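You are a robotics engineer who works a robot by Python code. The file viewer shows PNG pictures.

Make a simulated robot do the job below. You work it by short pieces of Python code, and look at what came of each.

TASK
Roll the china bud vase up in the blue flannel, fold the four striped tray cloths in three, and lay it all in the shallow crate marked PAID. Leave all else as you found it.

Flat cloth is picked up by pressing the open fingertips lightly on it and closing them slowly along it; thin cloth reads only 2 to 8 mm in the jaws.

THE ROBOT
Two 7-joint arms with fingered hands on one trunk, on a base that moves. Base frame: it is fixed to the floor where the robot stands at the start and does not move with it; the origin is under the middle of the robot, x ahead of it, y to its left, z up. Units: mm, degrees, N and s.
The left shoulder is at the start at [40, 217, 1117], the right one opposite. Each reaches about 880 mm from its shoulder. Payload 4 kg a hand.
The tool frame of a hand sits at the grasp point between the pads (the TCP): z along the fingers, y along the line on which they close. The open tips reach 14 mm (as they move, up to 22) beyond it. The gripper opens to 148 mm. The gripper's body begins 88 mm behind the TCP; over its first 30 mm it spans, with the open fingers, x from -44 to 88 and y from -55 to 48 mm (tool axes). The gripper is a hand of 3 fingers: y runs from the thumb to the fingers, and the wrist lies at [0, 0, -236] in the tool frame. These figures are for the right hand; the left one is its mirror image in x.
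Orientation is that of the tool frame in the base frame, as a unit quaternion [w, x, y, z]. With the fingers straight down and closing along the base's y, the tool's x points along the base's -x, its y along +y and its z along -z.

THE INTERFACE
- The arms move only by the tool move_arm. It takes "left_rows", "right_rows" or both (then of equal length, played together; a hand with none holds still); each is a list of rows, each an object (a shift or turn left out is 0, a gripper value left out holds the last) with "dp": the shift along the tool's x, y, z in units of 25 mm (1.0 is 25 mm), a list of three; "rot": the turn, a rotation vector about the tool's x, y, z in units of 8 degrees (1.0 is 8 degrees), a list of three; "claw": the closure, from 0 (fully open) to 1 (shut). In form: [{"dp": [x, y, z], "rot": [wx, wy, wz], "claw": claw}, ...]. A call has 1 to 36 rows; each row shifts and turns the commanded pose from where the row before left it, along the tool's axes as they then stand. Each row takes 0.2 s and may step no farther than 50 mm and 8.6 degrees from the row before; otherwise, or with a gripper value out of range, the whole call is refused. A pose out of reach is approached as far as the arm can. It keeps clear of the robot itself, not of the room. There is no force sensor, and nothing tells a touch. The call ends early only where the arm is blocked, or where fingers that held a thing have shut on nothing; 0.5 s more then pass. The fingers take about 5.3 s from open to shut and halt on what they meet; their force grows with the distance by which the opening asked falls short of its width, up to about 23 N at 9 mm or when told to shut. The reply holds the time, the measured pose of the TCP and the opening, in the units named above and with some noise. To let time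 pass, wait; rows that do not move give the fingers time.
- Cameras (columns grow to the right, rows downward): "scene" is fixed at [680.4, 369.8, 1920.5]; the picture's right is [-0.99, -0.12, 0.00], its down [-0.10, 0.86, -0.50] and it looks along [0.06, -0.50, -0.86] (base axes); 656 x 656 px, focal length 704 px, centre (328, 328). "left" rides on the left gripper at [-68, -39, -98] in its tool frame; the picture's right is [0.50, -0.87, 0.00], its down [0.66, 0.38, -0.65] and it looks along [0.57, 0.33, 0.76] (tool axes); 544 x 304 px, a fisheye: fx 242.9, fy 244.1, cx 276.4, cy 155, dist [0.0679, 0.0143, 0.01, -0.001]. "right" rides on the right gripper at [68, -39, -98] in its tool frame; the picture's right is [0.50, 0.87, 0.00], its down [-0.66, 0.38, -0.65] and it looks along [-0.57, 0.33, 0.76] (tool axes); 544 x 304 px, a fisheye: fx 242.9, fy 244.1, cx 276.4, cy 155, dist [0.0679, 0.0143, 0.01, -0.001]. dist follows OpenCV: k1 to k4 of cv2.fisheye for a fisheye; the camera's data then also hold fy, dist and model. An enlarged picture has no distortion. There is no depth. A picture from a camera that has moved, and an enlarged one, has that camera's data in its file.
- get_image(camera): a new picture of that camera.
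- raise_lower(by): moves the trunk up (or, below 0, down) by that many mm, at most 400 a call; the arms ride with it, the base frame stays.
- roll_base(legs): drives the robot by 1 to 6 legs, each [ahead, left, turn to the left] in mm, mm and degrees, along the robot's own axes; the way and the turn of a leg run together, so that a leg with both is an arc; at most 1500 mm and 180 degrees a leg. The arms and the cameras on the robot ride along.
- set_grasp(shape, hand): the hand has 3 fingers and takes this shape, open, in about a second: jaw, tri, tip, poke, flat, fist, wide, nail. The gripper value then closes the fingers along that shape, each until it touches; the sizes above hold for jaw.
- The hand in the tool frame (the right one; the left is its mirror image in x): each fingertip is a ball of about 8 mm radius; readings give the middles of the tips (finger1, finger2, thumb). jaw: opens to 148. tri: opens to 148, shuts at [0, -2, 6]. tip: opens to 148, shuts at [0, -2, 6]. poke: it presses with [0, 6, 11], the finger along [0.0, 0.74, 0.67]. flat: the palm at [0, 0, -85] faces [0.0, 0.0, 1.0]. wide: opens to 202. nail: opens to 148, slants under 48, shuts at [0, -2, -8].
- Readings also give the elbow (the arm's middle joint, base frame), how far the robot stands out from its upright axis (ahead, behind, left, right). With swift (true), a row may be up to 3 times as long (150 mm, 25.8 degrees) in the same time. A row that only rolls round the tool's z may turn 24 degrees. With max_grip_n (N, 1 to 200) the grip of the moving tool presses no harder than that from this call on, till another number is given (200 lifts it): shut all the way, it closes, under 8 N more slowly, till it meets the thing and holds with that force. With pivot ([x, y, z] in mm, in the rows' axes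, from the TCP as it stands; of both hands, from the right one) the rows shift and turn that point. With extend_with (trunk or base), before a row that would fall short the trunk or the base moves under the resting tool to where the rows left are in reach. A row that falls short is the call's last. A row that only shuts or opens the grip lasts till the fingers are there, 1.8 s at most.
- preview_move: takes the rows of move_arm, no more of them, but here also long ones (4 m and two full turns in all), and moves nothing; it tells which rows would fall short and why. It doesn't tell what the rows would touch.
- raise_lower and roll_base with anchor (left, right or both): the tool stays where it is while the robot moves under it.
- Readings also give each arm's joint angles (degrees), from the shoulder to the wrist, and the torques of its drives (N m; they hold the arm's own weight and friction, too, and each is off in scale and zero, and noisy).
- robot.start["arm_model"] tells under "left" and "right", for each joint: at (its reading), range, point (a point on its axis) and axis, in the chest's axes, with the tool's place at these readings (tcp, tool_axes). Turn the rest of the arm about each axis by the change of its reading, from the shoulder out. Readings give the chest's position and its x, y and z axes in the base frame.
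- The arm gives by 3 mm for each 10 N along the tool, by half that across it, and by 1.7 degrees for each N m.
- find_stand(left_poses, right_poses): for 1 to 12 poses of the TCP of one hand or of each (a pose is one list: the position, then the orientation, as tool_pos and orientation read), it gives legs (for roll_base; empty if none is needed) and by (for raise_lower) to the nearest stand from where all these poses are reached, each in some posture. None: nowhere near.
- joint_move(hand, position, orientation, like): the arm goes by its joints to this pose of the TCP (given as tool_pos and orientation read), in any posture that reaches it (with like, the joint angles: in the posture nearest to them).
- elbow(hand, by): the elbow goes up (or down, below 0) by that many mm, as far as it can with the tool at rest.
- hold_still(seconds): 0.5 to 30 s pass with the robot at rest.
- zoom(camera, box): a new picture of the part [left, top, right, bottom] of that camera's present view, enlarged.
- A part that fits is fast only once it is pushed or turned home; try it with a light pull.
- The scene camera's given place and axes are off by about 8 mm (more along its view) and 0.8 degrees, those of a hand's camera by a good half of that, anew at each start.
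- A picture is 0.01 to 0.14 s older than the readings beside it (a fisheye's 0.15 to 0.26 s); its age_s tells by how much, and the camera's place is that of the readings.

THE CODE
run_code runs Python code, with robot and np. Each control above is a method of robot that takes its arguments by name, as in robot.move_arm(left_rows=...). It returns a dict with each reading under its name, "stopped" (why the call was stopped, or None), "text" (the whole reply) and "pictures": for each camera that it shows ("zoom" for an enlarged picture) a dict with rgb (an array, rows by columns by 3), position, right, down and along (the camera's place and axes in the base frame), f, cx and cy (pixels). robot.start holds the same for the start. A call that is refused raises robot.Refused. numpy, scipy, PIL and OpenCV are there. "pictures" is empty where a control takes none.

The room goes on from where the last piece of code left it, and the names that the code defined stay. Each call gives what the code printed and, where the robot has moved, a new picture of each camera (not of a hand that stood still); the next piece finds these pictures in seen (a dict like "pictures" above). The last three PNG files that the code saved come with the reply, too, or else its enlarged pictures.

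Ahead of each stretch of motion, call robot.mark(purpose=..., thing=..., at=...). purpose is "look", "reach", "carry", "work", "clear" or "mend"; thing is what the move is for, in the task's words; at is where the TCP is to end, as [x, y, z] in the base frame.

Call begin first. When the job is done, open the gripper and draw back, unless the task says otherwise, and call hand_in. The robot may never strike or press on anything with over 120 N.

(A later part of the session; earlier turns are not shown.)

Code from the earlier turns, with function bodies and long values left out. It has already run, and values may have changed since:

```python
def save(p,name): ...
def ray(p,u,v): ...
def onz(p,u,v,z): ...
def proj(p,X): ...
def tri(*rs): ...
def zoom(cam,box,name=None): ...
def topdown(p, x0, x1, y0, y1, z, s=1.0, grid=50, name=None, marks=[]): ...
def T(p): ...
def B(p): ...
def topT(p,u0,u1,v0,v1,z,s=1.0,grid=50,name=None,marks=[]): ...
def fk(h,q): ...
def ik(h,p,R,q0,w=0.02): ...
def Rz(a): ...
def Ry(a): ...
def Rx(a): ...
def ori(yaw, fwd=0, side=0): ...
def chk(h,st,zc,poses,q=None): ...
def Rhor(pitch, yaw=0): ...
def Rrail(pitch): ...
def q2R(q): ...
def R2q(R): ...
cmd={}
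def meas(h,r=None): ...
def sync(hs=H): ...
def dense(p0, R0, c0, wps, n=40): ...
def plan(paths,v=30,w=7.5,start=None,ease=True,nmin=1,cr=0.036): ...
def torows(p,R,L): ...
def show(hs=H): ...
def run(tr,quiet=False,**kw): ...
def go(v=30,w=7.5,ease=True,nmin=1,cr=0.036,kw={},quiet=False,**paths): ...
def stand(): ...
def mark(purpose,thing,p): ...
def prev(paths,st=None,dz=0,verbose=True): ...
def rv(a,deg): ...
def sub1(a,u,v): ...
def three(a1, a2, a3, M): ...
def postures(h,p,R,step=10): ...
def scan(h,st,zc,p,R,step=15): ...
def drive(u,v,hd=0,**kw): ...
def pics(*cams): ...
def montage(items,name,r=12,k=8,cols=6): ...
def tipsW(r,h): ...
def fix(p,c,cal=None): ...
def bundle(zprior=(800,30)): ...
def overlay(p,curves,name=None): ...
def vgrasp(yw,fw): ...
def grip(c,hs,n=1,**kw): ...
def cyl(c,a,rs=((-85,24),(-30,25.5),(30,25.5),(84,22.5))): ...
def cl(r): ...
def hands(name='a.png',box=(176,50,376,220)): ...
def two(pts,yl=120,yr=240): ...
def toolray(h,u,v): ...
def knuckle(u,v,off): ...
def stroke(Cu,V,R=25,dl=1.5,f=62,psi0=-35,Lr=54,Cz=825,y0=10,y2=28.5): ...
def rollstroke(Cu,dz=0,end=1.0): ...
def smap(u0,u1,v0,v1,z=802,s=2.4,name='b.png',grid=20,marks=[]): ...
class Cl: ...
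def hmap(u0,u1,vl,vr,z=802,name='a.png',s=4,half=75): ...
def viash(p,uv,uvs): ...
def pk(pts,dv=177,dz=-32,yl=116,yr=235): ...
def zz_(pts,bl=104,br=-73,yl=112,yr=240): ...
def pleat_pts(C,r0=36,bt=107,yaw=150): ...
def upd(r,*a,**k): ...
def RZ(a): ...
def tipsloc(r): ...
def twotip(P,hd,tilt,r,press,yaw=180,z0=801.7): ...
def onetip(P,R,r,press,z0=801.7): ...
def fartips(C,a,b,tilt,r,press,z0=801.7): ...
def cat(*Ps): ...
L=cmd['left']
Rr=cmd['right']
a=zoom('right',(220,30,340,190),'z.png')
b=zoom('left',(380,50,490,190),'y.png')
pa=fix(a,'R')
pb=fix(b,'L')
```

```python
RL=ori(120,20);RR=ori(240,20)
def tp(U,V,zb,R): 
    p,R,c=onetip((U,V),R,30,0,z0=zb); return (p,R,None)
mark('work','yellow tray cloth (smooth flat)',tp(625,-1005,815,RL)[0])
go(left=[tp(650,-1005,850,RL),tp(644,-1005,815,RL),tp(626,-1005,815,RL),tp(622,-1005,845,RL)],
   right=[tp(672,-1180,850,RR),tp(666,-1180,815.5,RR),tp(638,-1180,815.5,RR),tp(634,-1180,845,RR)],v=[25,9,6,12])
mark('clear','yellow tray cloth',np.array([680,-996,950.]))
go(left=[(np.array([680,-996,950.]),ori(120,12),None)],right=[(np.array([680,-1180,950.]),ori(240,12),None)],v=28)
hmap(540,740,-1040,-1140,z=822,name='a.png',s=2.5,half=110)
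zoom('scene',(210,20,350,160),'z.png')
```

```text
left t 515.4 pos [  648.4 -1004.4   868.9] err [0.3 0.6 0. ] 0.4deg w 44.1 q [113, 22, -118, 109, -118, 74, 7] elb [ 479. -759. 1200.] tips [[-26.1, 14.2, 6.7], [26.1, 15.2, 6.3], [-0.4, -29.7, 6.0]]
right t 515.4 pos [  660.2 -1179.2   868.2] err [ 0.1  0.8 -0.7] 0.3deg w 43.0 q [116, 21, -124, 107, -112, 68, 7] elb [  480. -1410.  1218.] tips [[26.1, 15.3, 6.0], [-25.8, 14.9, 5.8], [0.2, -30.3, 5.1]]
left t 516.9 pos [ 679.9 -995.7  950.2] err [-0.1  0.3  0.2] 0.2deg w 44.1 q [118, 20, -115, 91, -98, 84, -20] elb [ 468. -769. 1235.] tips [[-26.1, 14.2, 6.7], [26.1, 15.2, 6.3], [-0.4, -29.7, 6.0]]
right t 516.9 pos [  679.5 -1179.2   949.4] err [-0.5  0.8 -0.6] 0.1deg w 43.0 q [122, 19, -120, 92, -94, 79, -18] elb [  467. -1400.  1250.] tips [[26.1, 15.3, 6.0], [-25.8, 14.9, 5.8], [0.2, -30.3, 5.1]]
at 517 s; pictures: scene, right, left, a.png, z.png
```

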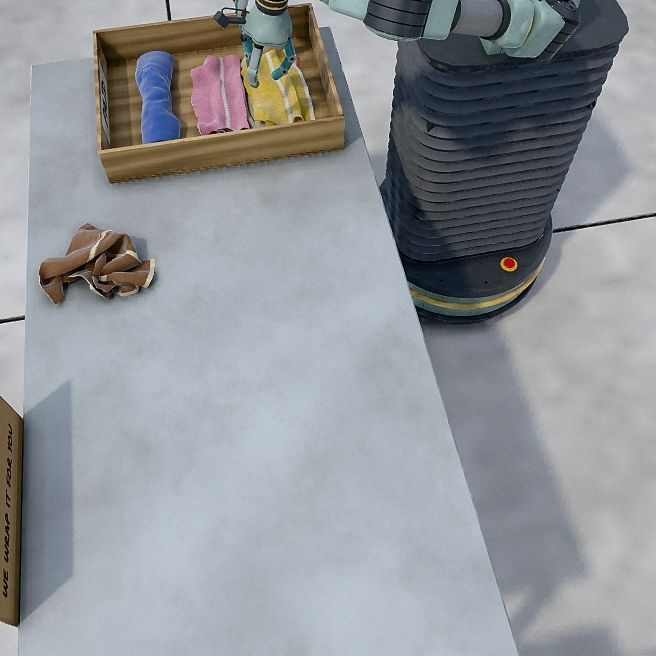

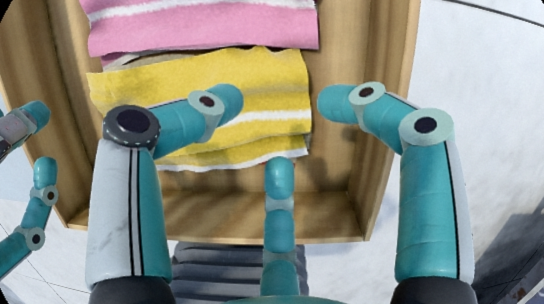

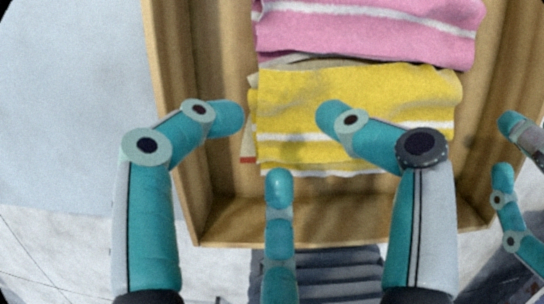

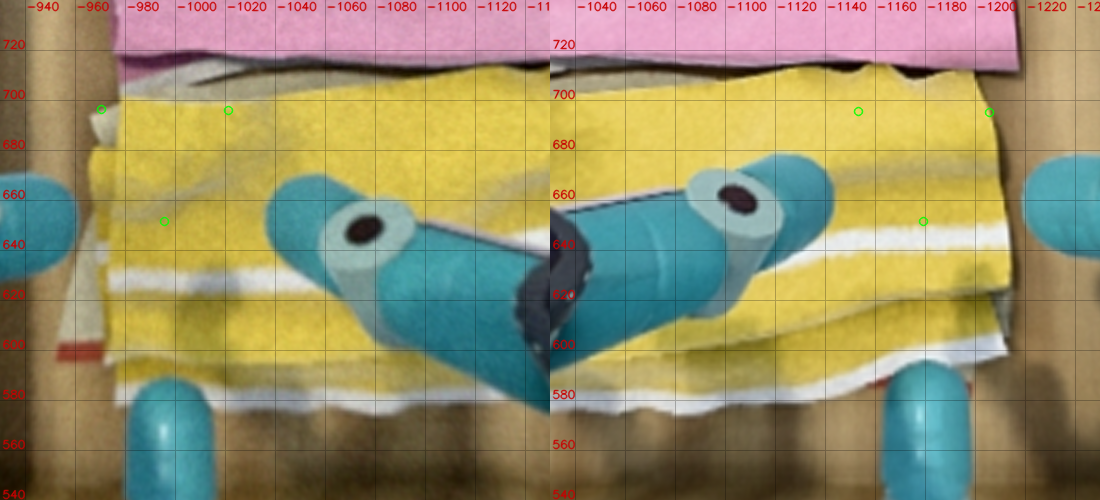

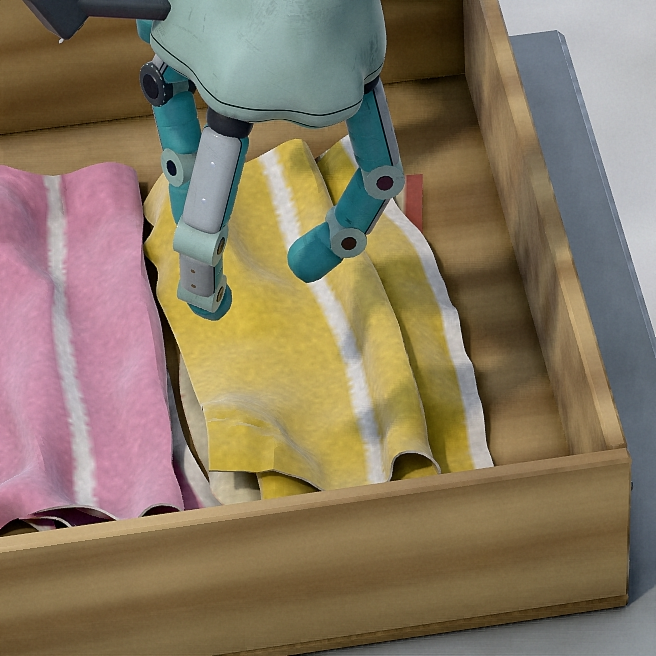

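```python
PB=(966,-668)
a=twotip(PB,5,32,13,-45)
print(prev({'right':[a,twotip(PB,5,32,13,3)]},st=(198,-590),verbose=False)[:200])
mark('reach','brown tray cloth (near striped corner)',twotip(PB,5,32,13,3)[0])
drive(196,-590)
sync()
go(right=[a],left=[(np.array([770,-440,930.]),ori(115,14),cl(30))],v=30,cr=0.04)
hmap(900,1080,-600,-680,z=803,name='a.png',s=3.2,half=90)
zoom('right',(120,0,420,240),'z.png')
```

```text
every row is in reach
stand [ 195.8 -593.5    0.1] [650.0, 280.0, 390.0, 390.0]
right t 523.8 pos [ 968.2 -668.2  863.5] err [-0.1 -0.4  0.3] 0.4deg w 10.5 q [98, 6, -116, 46, -103, 60, 24] elb [ 601. -818. 1115.] tips [[11.9, 7.1, 6.0], [-11.7, 7.3, 5.3], [0.1, -12.3, 6.1]]
left t 523.8 pos [ 770.2 -440.3  930.6] err [ 0.2 -0.3  0.6] 0.3deg w 44.1 q [118, 28, -118, 95, -102, 80, -26] elb [ 538. -227. 1223.] tips [[-26.1, 14.2, 6.7], [26.1, 15.2, 6.3], [-0.4, -29.7, 6.0]]
at 524 s; pictures: scene, right, left, a.png, z.png
```

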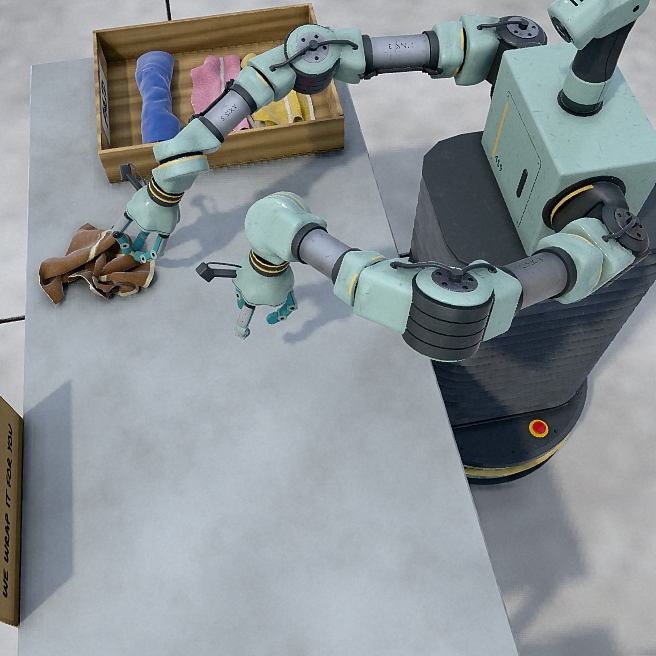

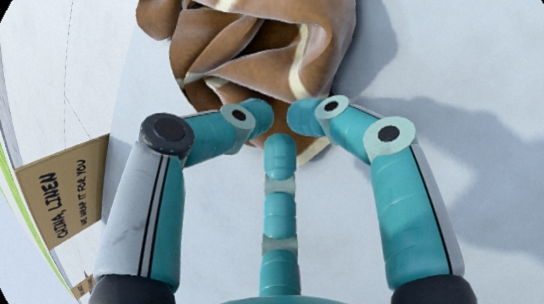

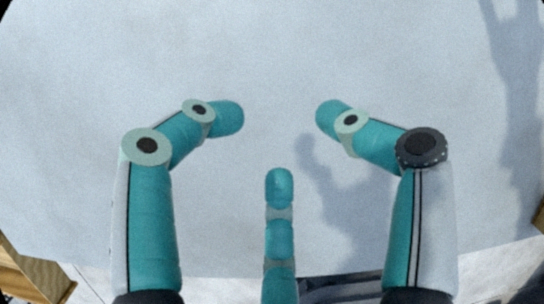

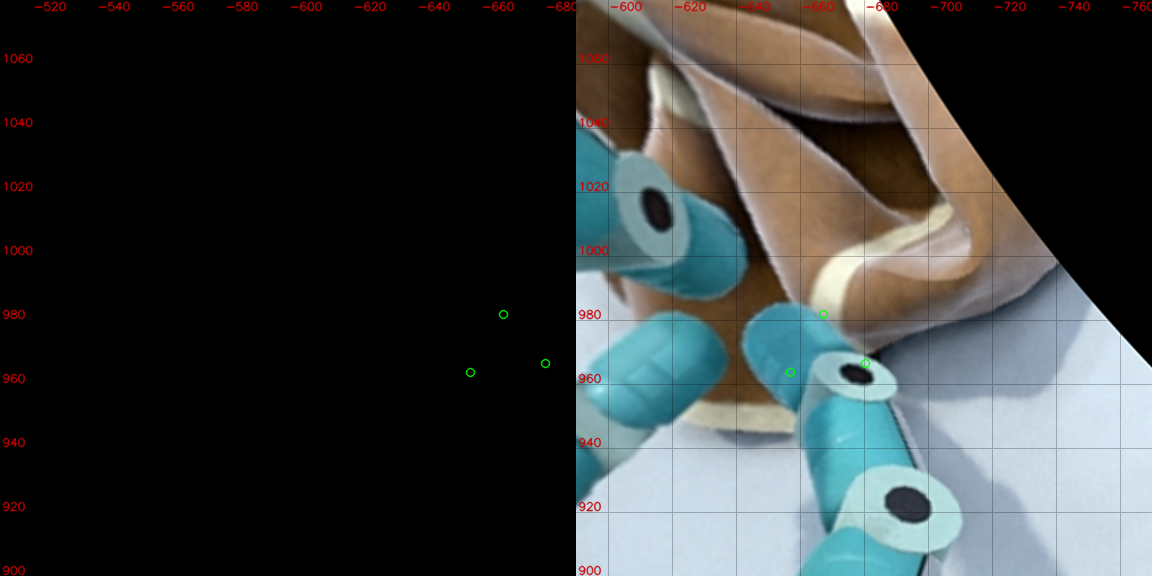

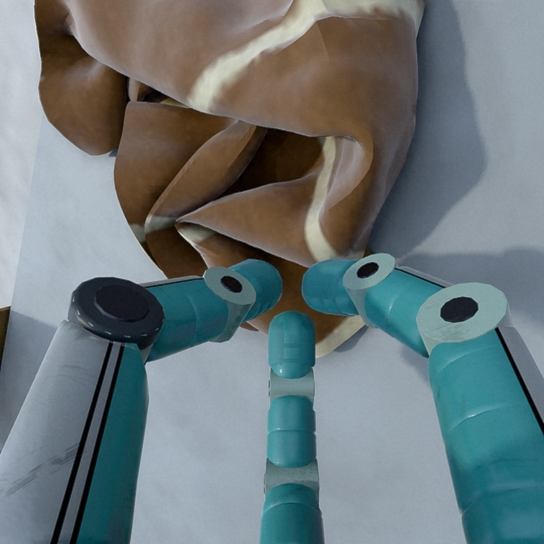

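```python
PB=(961,-655)
go(right=[twotip(PB,5,32,13,-20),twotip(PB,5,32,13,3)],v=[14,7])
mark('work','brown tray cloth (draw open)',twotip((700,-670),5,15,13,3)[0])
go(right=[twotip((880,-660),5,28,13,3),twotip((790,-665),5,21,13,3),twotip((700,-670),5,15,13,3)],v=17)
smap(560,1190,-900,-380,803,1.7,'m.png')
```

```text
right t 525.7 pos [ 963.2 -654.9  817.4] err [-0.1 -0.1  2.2] 0.2deg w 10.8 q [93, 4, -117, 45, -106, 56, 28] elb [ 602. -808. 1087.] tips [[10.9, 5.8, 6.8], [-10.8, 5.2, 4.9], [0.1, -12.3, 6.1]]
right t 529.8 pos [ 704.8 -669.2  817.4] err [0.1 0.4 3.2] 0.5deg w 11.5 q [110, 20, -123, 110, -116, 67, 68] elb [ 573. -912. 1181.] tips [[11.3, 7.2, 6.3], [-10.9, 6.7, 6.0], [0.1, -12.3, 6.1]]
at 530 s; pictures: scene, right, m.png
```

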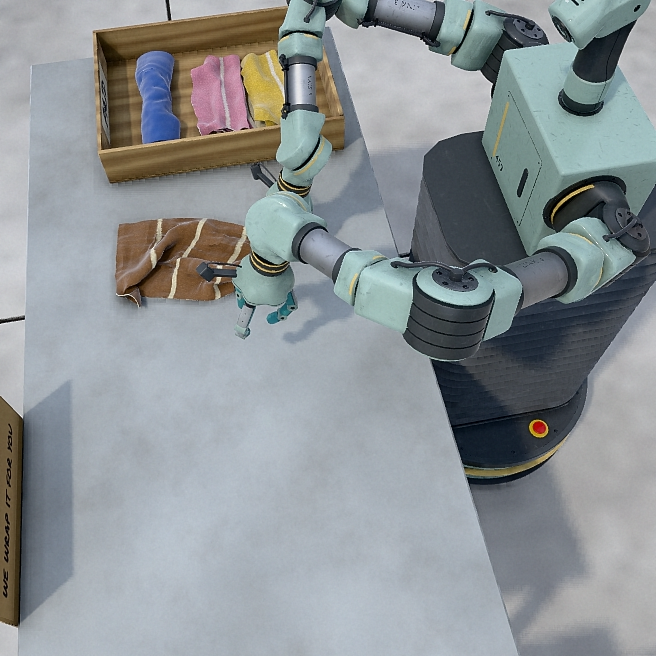

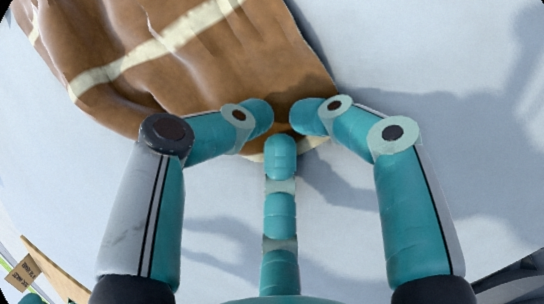

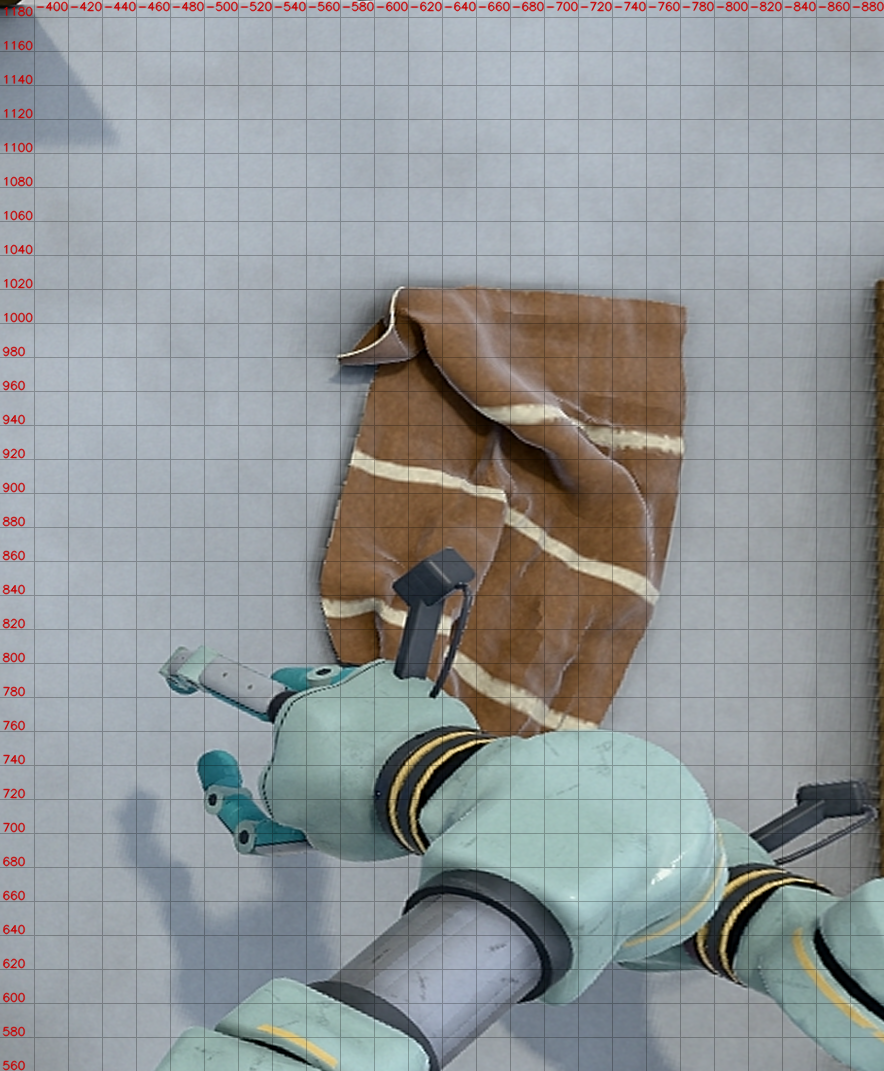

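```python
pics('left')
hmap(640,860,-590,-640,z=804,name='a.png',s=2.6,half=100)
zoom('left',(344,0,544,200),'z.png')
```

```text
at 530 s; pictures: a.png, z.png
```

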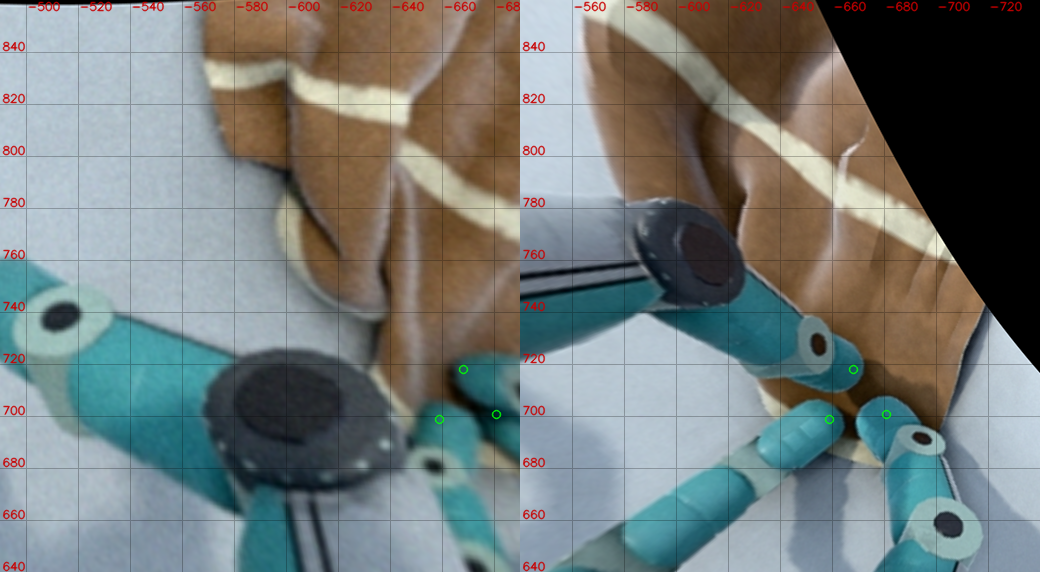

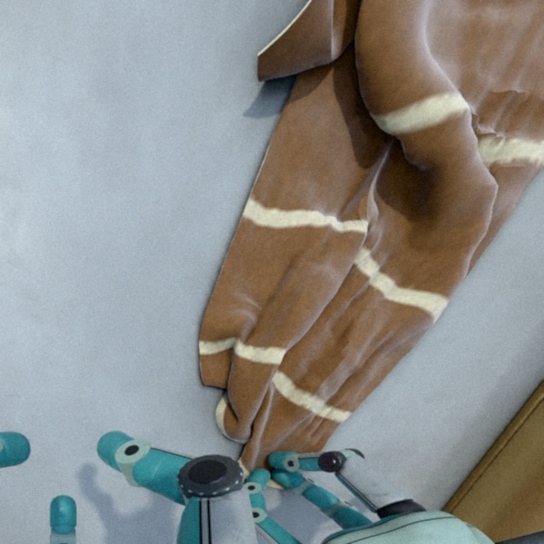

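```python
mark('work','brown tray cloth (draw open)',twotip((598,-735),10,6,13,3)[0])
go(right=[twotip((650,-700),8,10,13,3),twotip((598,-735),10,6,13,3)],left=[(np.array([790,-470,915.]),ori(115,16),cl(24)),(np.array([800,-490,900.]),ori(115,18),cl(20))],v=16)
smap(520,1050,-900,-420,803,1.9,'m.png')
zoom('left',(300,0,544,220),'z.png')
```

```text
right t 532.6 pos [ 603.4 -733.4  816.5] err [-0.4  0.6  3.2] 0.4deg w 11.5 q [114, 31, -126, 128, -114, 69, 65] elb [ 541. -979. 1193.] tips [[10.8, 7.5, 5.9], [-10.9, 6.7, 6.0], [0.1, -12.3, 6.1]]
left t 532.6 pos [ 799.7 -491.2  900.7] err [-0.3 -1.2  0.7] 0.4deg w 22.4 q [112, 21, -117, 90, -107, 76, -19] elb [ 565. -271. 1201.] tips [[-16.9, 10.6, 5.9], [16.5, 10.5, 6.2], [-0.1, -20.3, 5.7]]
at 533 s; pictures: scene, right, left, m.png, z.png
```

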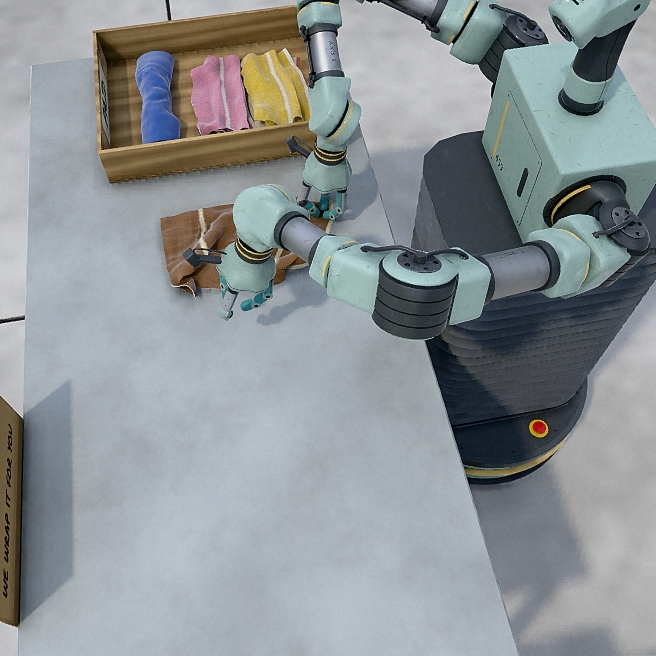

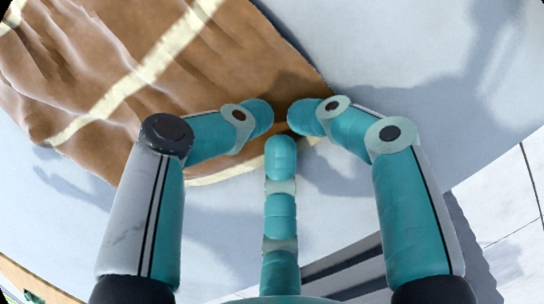

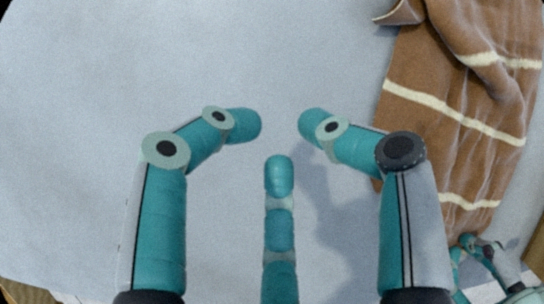

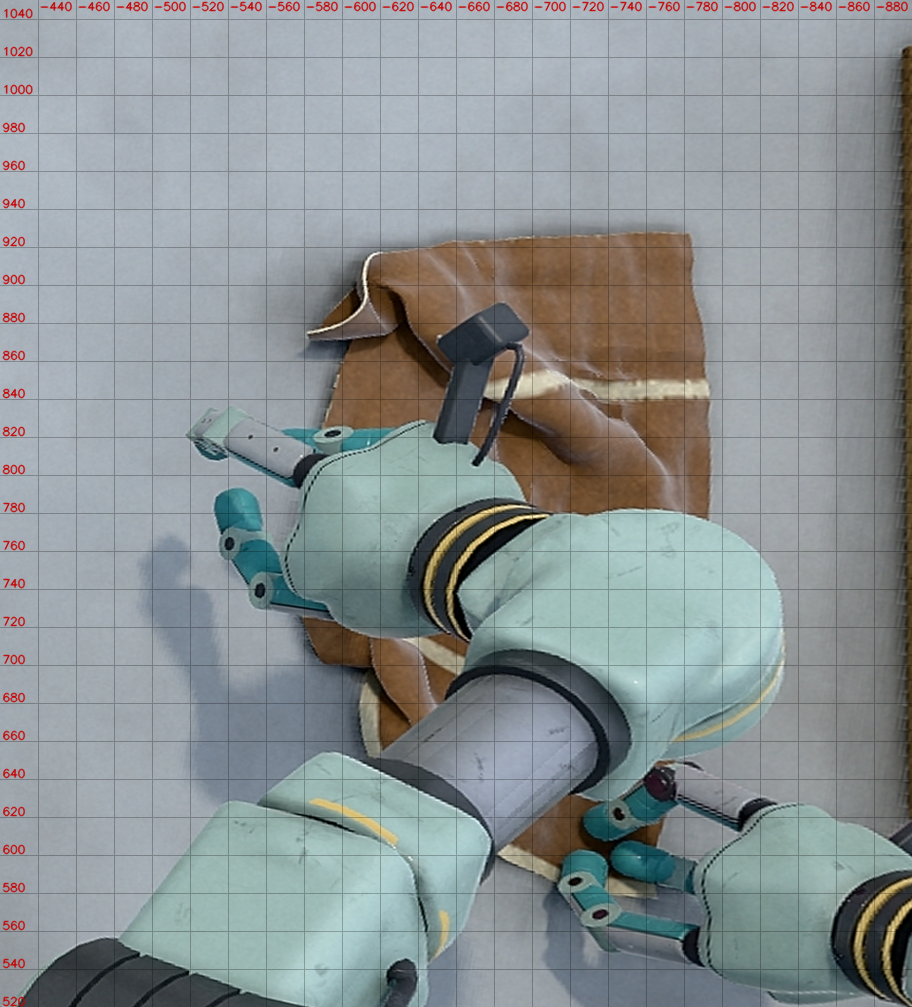

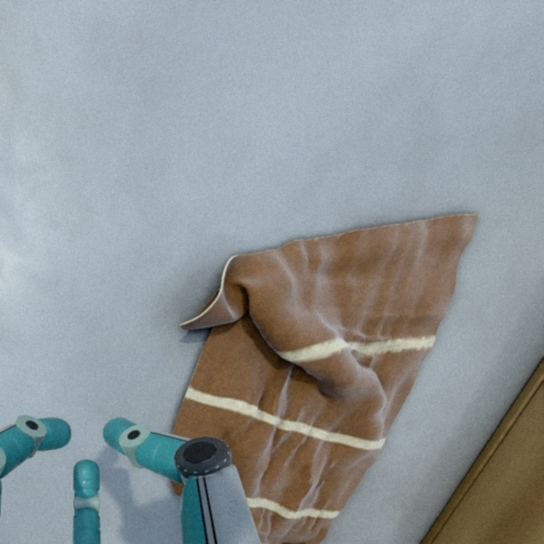

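```python
b=zoom('left',(355,0,465,80),'z.png'); s=zoom('scene',(155,255,215,305),'y.png')
```

```text
at 533 s; pictures: z.png, y.png
```

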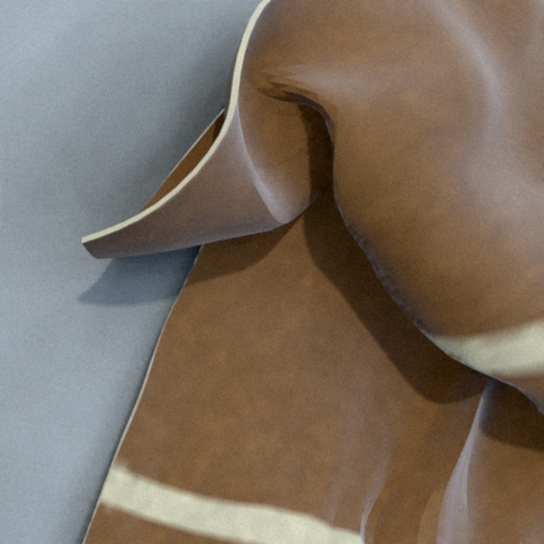

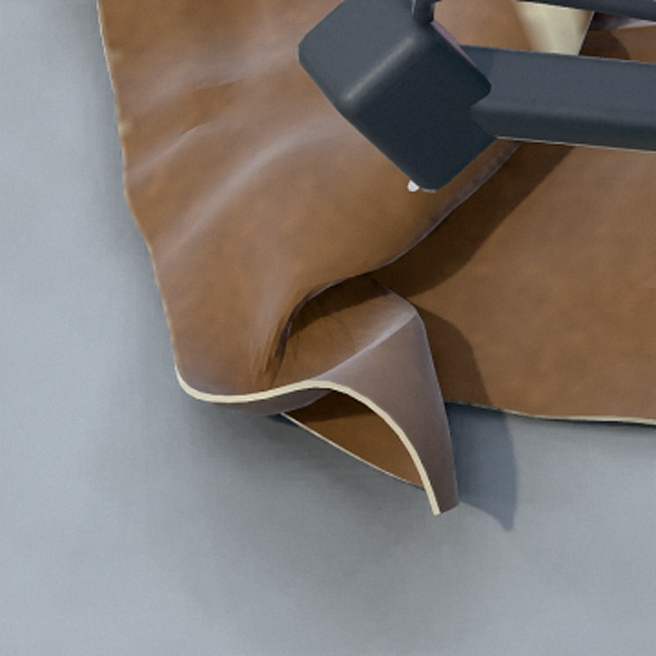

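```python
pb=fix(b,'L'); ps=fix(s,'S')
for u,v in [((85,243),(438,513)),((100,257),(458,505)),((286,223),(418,315)),((228,120),(322,385)),((222,110),(283,413))]:
    x=tri(ray(pb,*u),ray(ps,*v)); print(T(x[0]).round(),np.round(x[1],1))
```

```text
[ 873. -574.  813.] [0.7 0.7]
[ 871. -581.  804.] [0.4 0.4]
[ 876. -633.  788.] [0.2 0.2]
[ 890. -597.  824.] [0.3 0.3]
[ 899. -609.  798.] [1.1 1.1]
at 533 s; pictures: none, as the robot has not moved
```

```python
RL=ori(125,24)
Pp=np.array([880,-586.]); S1p=np.array([598,-735.])
P1t=S1p+372*np.array([np.cos(np.radians(31)),np.sin(np.radians(31))])
l0=onetip(Pp,RL,20,-32); l1=onetip(Pp,RL,20,2.5); l2=onetip(P1t,RL,20,2.5)
t=prev({'left':[l0,l1,l2]})
if 'every' in t:
    mark('reach','brown tray cloth (far plain corner)',l1[0])
    go(left=[l0,l1],v=[22,8])
    mark('work','brown tray cloth (spread flat)',l2[0])
    go(left=[l2],v=9)
    smap(520,1050,-900,-420,803,1.9,'m.png')
    zoom('left',(220,60,544,304),'z.png')
```

```text
every row is in reach
left t 535.8 pos [ 896.5 -585.2  822.3] err [ 0.8 -1.   1.5] 0.3deg w 22.8 q [97, 1, -116, 55, -109, 69, -16] elb [ 600. -399. 1111.] tips [[-16.9, 10.6, 5.9], [15.8, 10.2, 5.9], [-0.1, -20.3, 5.7]]
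left t 538.7 pos [ 933.  -542.1  822.6] err [ 0.4 -0.4  1.8] 0.2deg w 22.8 q [94, 1, -115, 43, -105, 69, -29] elb [ 601. -394. 1095.] tips [[-16.9, 10.6, 5.9], [18.0, 9.9, 5.9], [-0.1, -20.3, 5.7]]
at 539 s; pictures: scene, left, m.png, z.png
```

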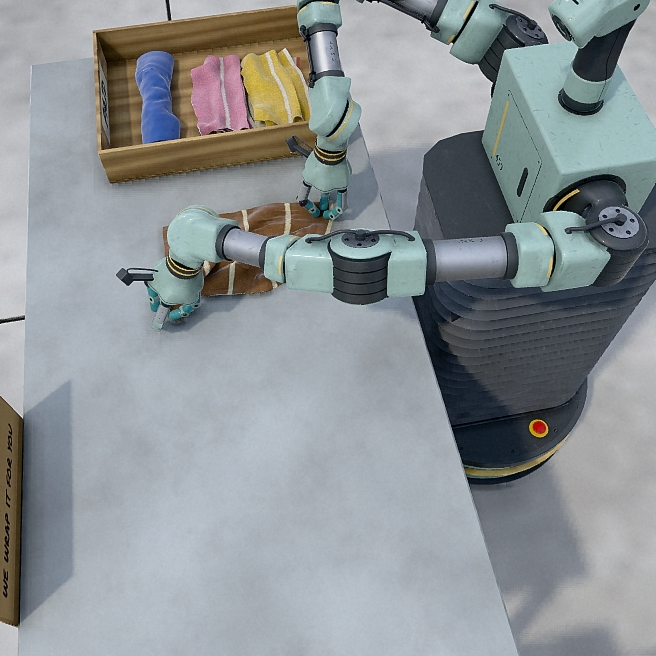

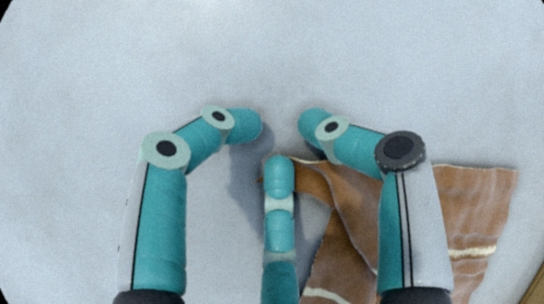

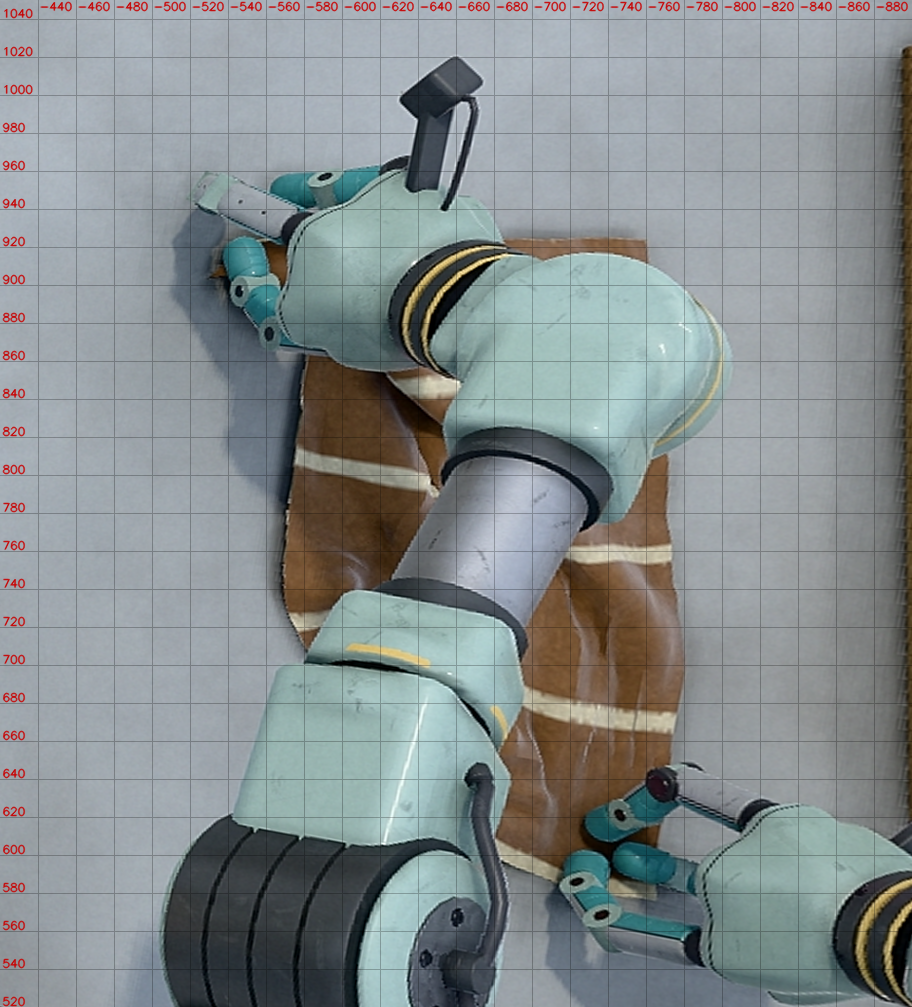

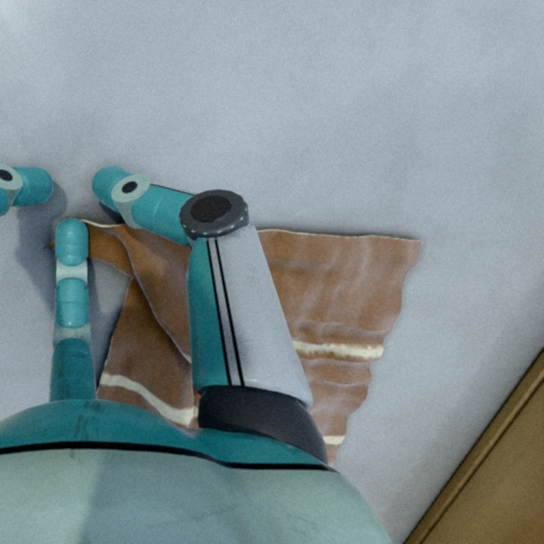

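```python
RL=ori(125,14); RR=ori(240,20)
Lq=np.array([765,-588.]); Lt=np.array([702,-545.]); P2p=np.array([906,-744.])
lu=(cmd['left'][0]+[0,0,25],cmd['left'][1],None); ru=(cmd['right'][0]+[3,0,25],cmd['right'][1],None)
Lw=[lu,onetip(Lq,RL,24,-35),onetip(Lq,RL,24,2.5)]
Rw=[ru,onetip(P2p,RR,20,-40),onetip(P2p,RR,20,3)]
t=prev({'left':Lw+[onetip(Lt,RL,24,2.5)],'right':Rw+[Rw[-1]]})
if 'every' in t:
    mark('reach','brown tray cloth (far corner and left edge)',Lw[-1][0])
    go(left=Lw,right=Rw,v=[12,30,9])
    mark('work','brown tray cloth (spread flat)',onetip(Lt,RL,24,2.5)[0])
    go(left=[onetip(Lt,RL,24,2.5)],v=9)
    smap(520,1050,-900,-420,803,1.9,'m.png')
    hmap(560,950,-600,-680,z=803,name='a.png',s=1.9,half=130)
```

```text
every row is in reach
left t 543.0 pos [ 786.6 -585.7  820.4] err [-0.2  0.2  1.6] 0.3deg w 29.7 q [102, 7, -116, 81, -109, 75, -3] elb [ 596. -355. 1145.] tips [[-19.7, 11.7, 5.9], [19.8, 11.0, 5.7], [0.2, -23.2, 6.6]]
right t 543.0 pos [ 922.  -745.1  820.5] err [-0.8 -1.1  1.3] 0.1deg w 23.4 q [99, 13, -124, 53, -93, 64, -39] elb [ 596. -866. 1122.] tips [[17.4, 9.9, 6.0], [-16.2, 9.3, 5.5], [-0.3, -18.6, 6.1]]
left t 545.7 pos [ 723.  -543.1  820.7] err [-0.7 -0.2  1.9] 0.3deg w 30.1 q [106, 16, -117, 102, -116, 75, 10] elb [ 584. -298. 1163.] tips [[-19.7, 11.7, 5.9], [20.8, 12.3, 5.8], [0.2, -23.2, 6.6]]
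at 546 s; pictures: scene, right, left, m.png, a.png
```

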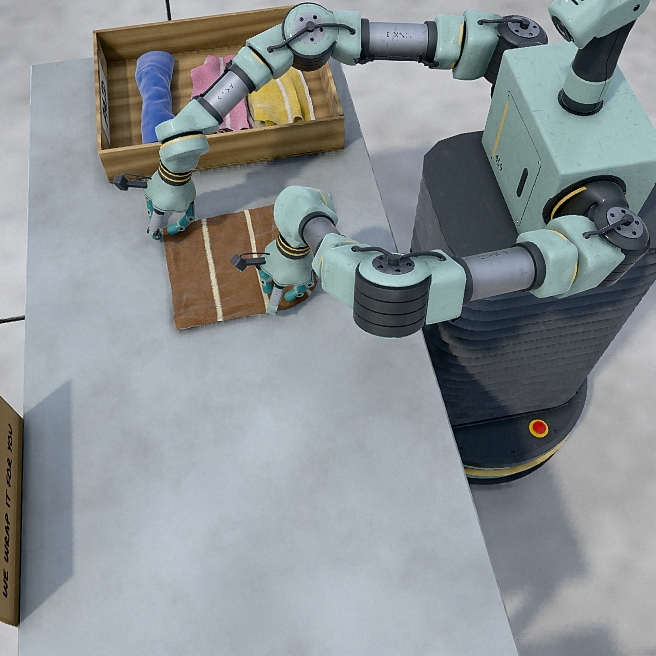

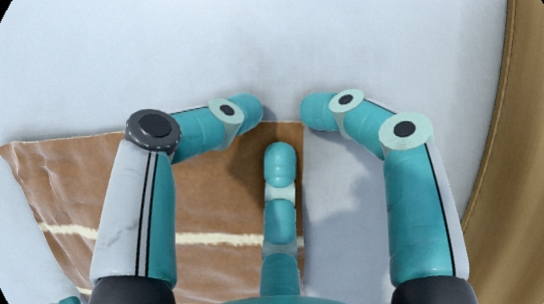

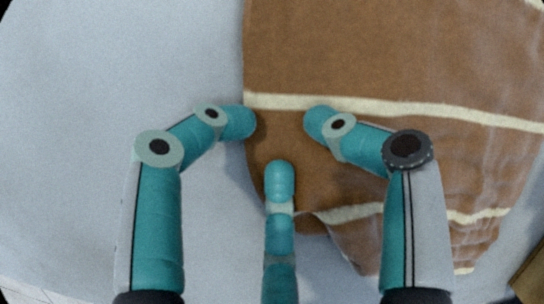

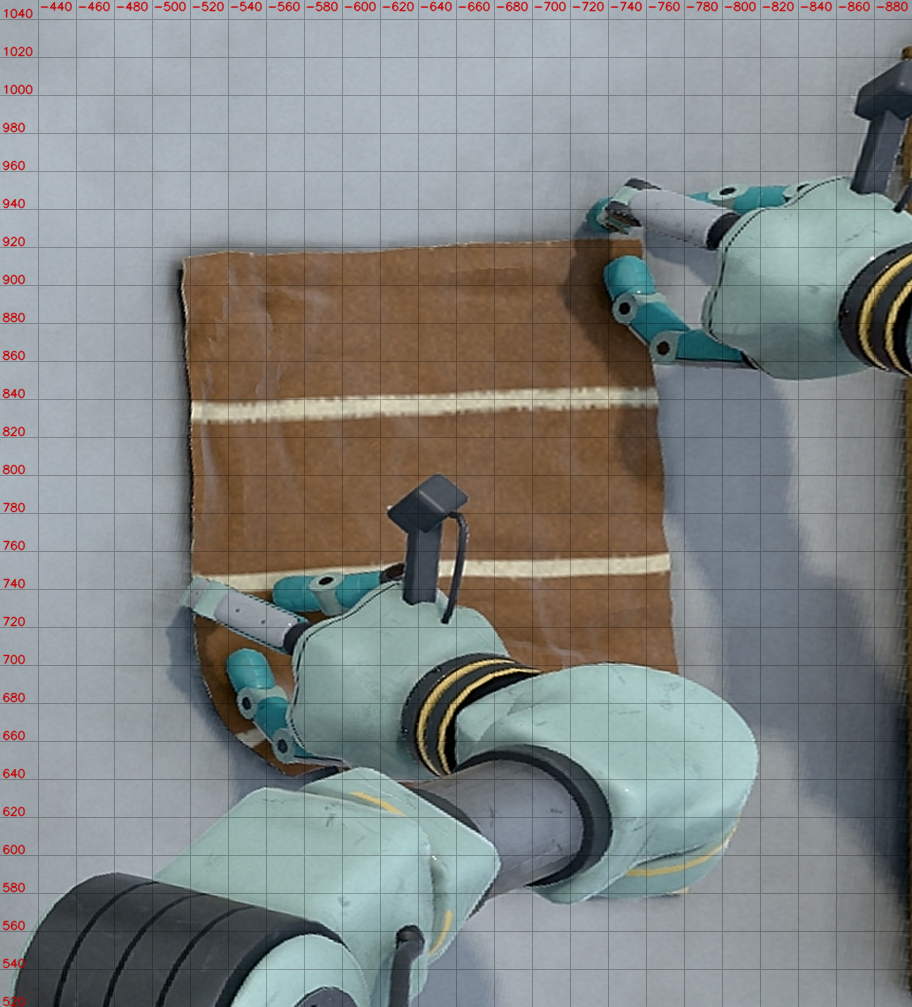

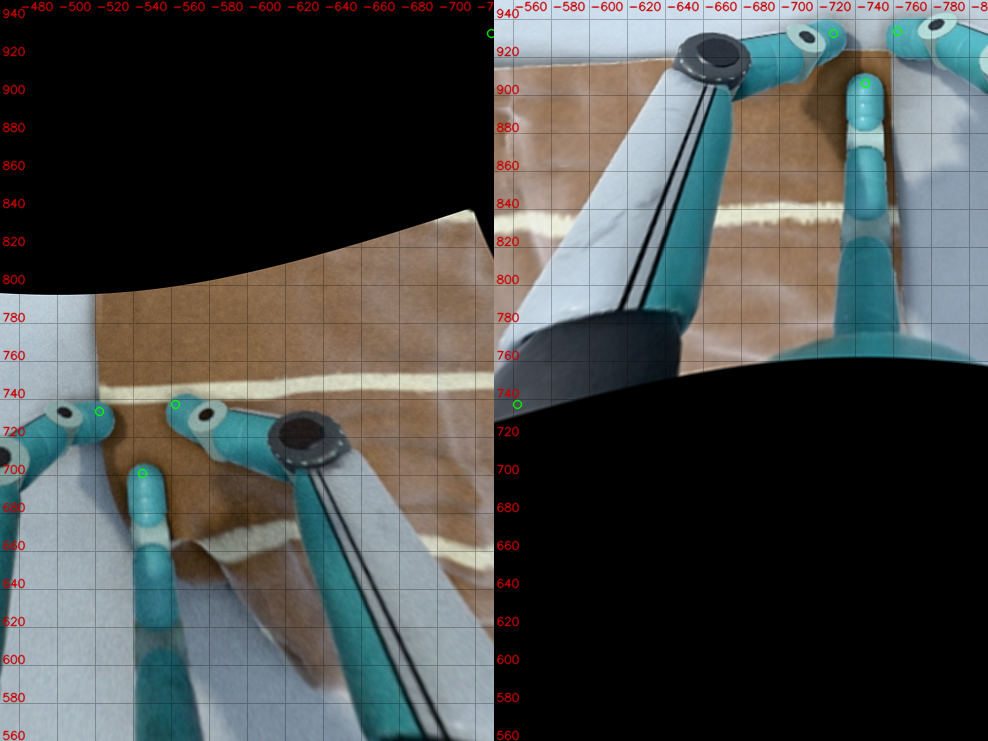

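```python
lu=(cmd['left'][0]+[4,0,22],cmd['left'][1],None); ru=(cmd['right'][0]+[-4,0,22],cmd['right'][1],None)
C=Cl((807.5,-644),2.2); r0=38; bt=104
P=C.two([(0,bt+r0/2,838,150,0,r0),(0,bt+r0/2,810.3,150,0,r0)])
P['left']=[lu]+P['left'];P['right']=[ru]+P['right']
t=prev(P)
if 'every' in t:
    mark('reach','brown tray cloth',P['left'][-1][0])
    go(**P,v=[12,22,8])
    hmap(720,880,-520,-770,z=802,name='a.png',s=3,half=75)
```

```text
every row is in reach
left t 549.1 pos [ 802.3 -521.3  815.1] err [-0.5 -0.3  4.8] 0.4deg w 60.2 q [99, 10, -115, 63, -96, 87, -5] elb [ 598. -338. 1123.] tips [[-32.5, 18.9, 6.3], [31.9, 18.2, 4.9], [-0.1, -37.5, 5.3]]
right t 549.1 pos [ 810.5 -767.8  815.7] err [-1.8 -0.9  5.4] 0.2deg w 59.8 q [104, 20, -126, 66, -87, 80, -17] elb [ 583. -908. 1146.] tips [[32.9, 19.2, 6.6], [-32.0, 19.3, 6.1], [0.1, -38.3, 6.1]]
at 549 s; pictures: scene, right, left, a.png
```

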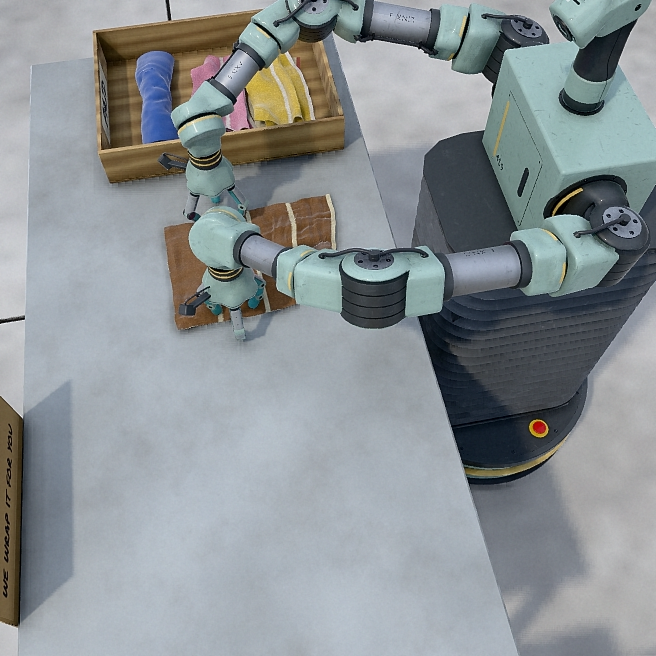

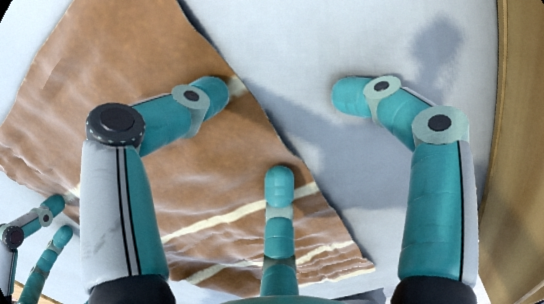

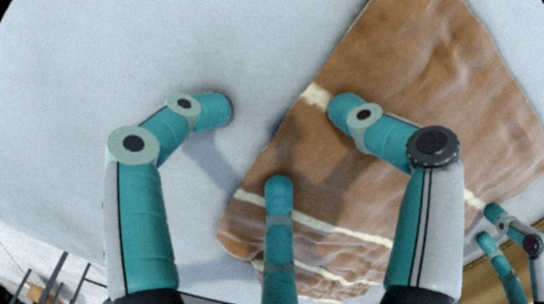

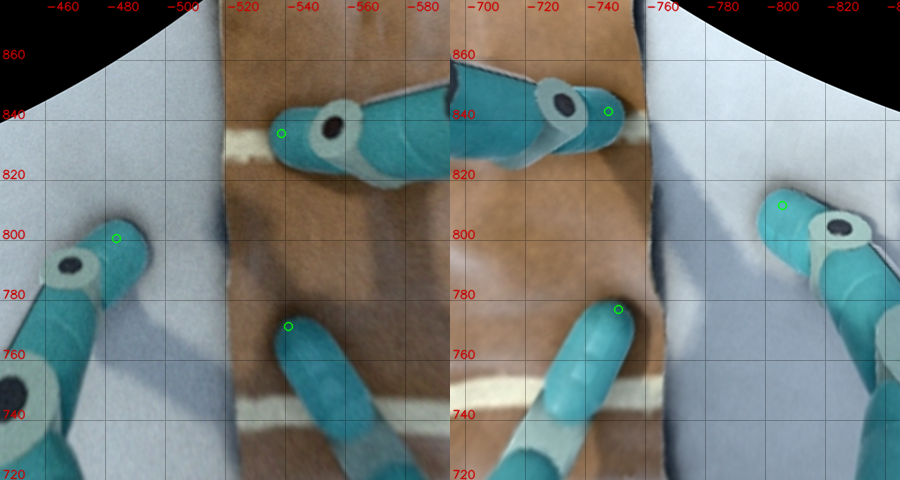

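```python
P=C.two([(-8,bt+6,811,150,0,15)])
go(**P,cr=0.03,ease=False)
P=C.two([(-8,bt+5,813,150,0,None)])
for h in P: P[h]=[(p,R,1) for p,R,c in P[h]]
go(**P,cr=0.04,ease=False)
hands('h.png',box=(146,30,406,250))
```

```text
left t 551.9 pos [ 795.9 -534.5  812.2] err [ 0.6 -0.2  1.2] 0.2deg w 17.8 q [99, 9, -115, 65, -97, 87, -2] elb [ 599. -343. 1123.] tips [[-4.9, 0.0, 1.1], [4.6, 1.1, 2.4], [0.4, -14.9, 2.0]]
right t 551.9 pos [ 803.6 -755.4  812.4] err [-0.1 -1.2  1.4] 0.4deg w 17.8 q [104, 19, -126, 70, -88, 79, -13] elb [ 583. -907. 1149.] tips [[4.8, 0.7, 1.7], [-4.9, 0.8, 1.7], [-0.2, -13.5, 2.6]]
left t 553.9 pos [ 795.6 -536.   813.7] err [ 0.3 -0.7  0.7] 0.0deg w 16.4 q [99, 9, -115, 65, -97, 87, -2] elb [ 598. -344. 1124.] tips [[-5.8, 0.5, 3.0], [4.7, -0.5, 2.0], [0.4, -14.9, 2.0]]
right t 553.9 pos [ 804.1 -752.8  814. ] err [0.4 0.4 1. ] 0.2deg w 15.4 q [104, 19, -126, 70, -88, 79, -13] elb [ 583. -905. 1149.] tips [[4.5, -0.5, 2.2], [-4.9, 0.8, 1.7], [0.2, -11.1, 1.8]]
at 554 s; pictures: scene, right, left, h.png
```

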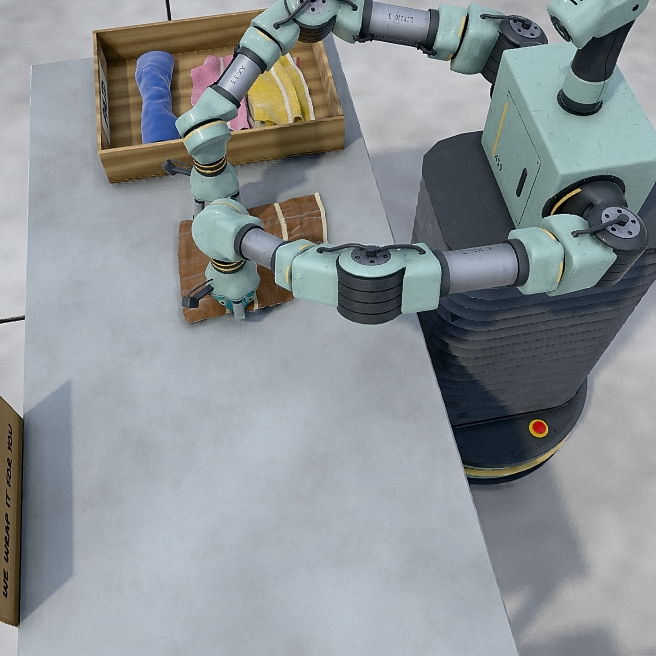

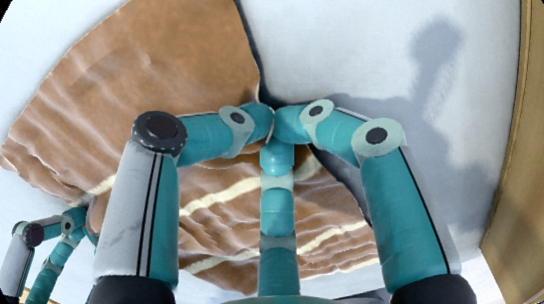

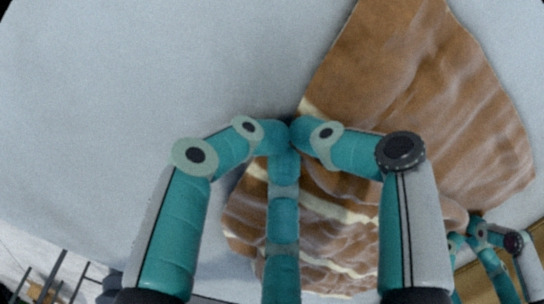

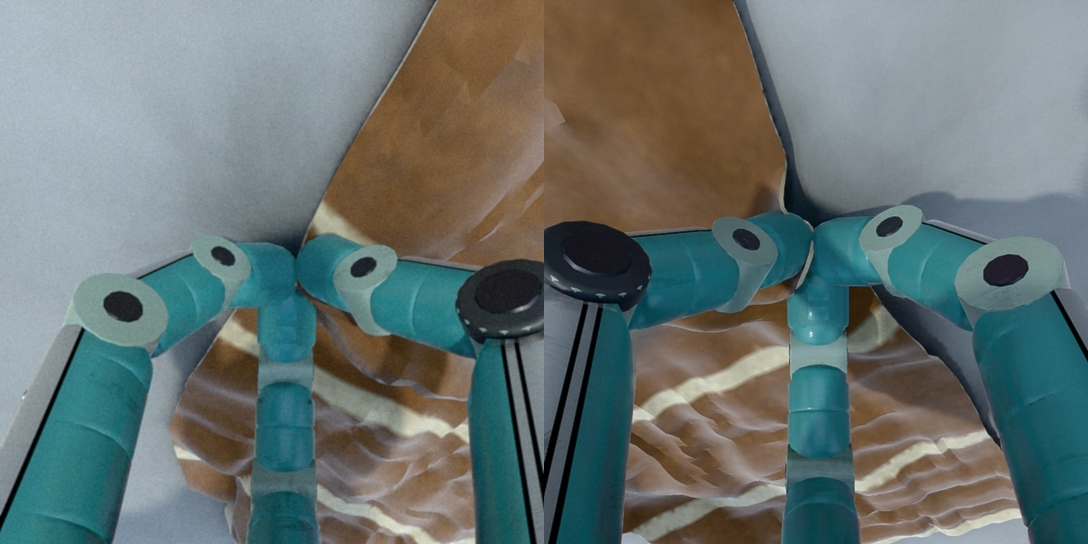

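```python
P=C.two([(-14,bt+5,835,150,0,None),(-40,bt+6,880,150,0,None)])
mark('work','brown tray cloth (hang it out)',P['left'][-1][0])
go(**P,v=[8,14])
hands('h.png',box=(96,10,456,300))
```

```text
left t 556.2 pos [ 763.4 -536.5  880.3] err [ 0.1 -0.9  0.3] 0.2deg w 16.4 q [107, 13, -113, 76, -96, 91, 2] elb [ 585. -322. 1174.] tips [[-5.8, 0.5, 3.0], [4.7, -0.5, 2.0], [0.4, -14.9, 2.0]]
right t 556.2 pos [ 771.8 -755.7  880.2] err [ 0.1 -0.2  0.2] 0.3deg w 15.4 q [114, 22, -126, 80, -86, 82, -10] elb [ 561. -926. 1203.] tips [[4.5, -0.5, 2.2], [-4.9, 0.8, 1.7], [0.2, -11.1, 1.8]]
at 556 s; pictures: scene, right, left, h.png
```

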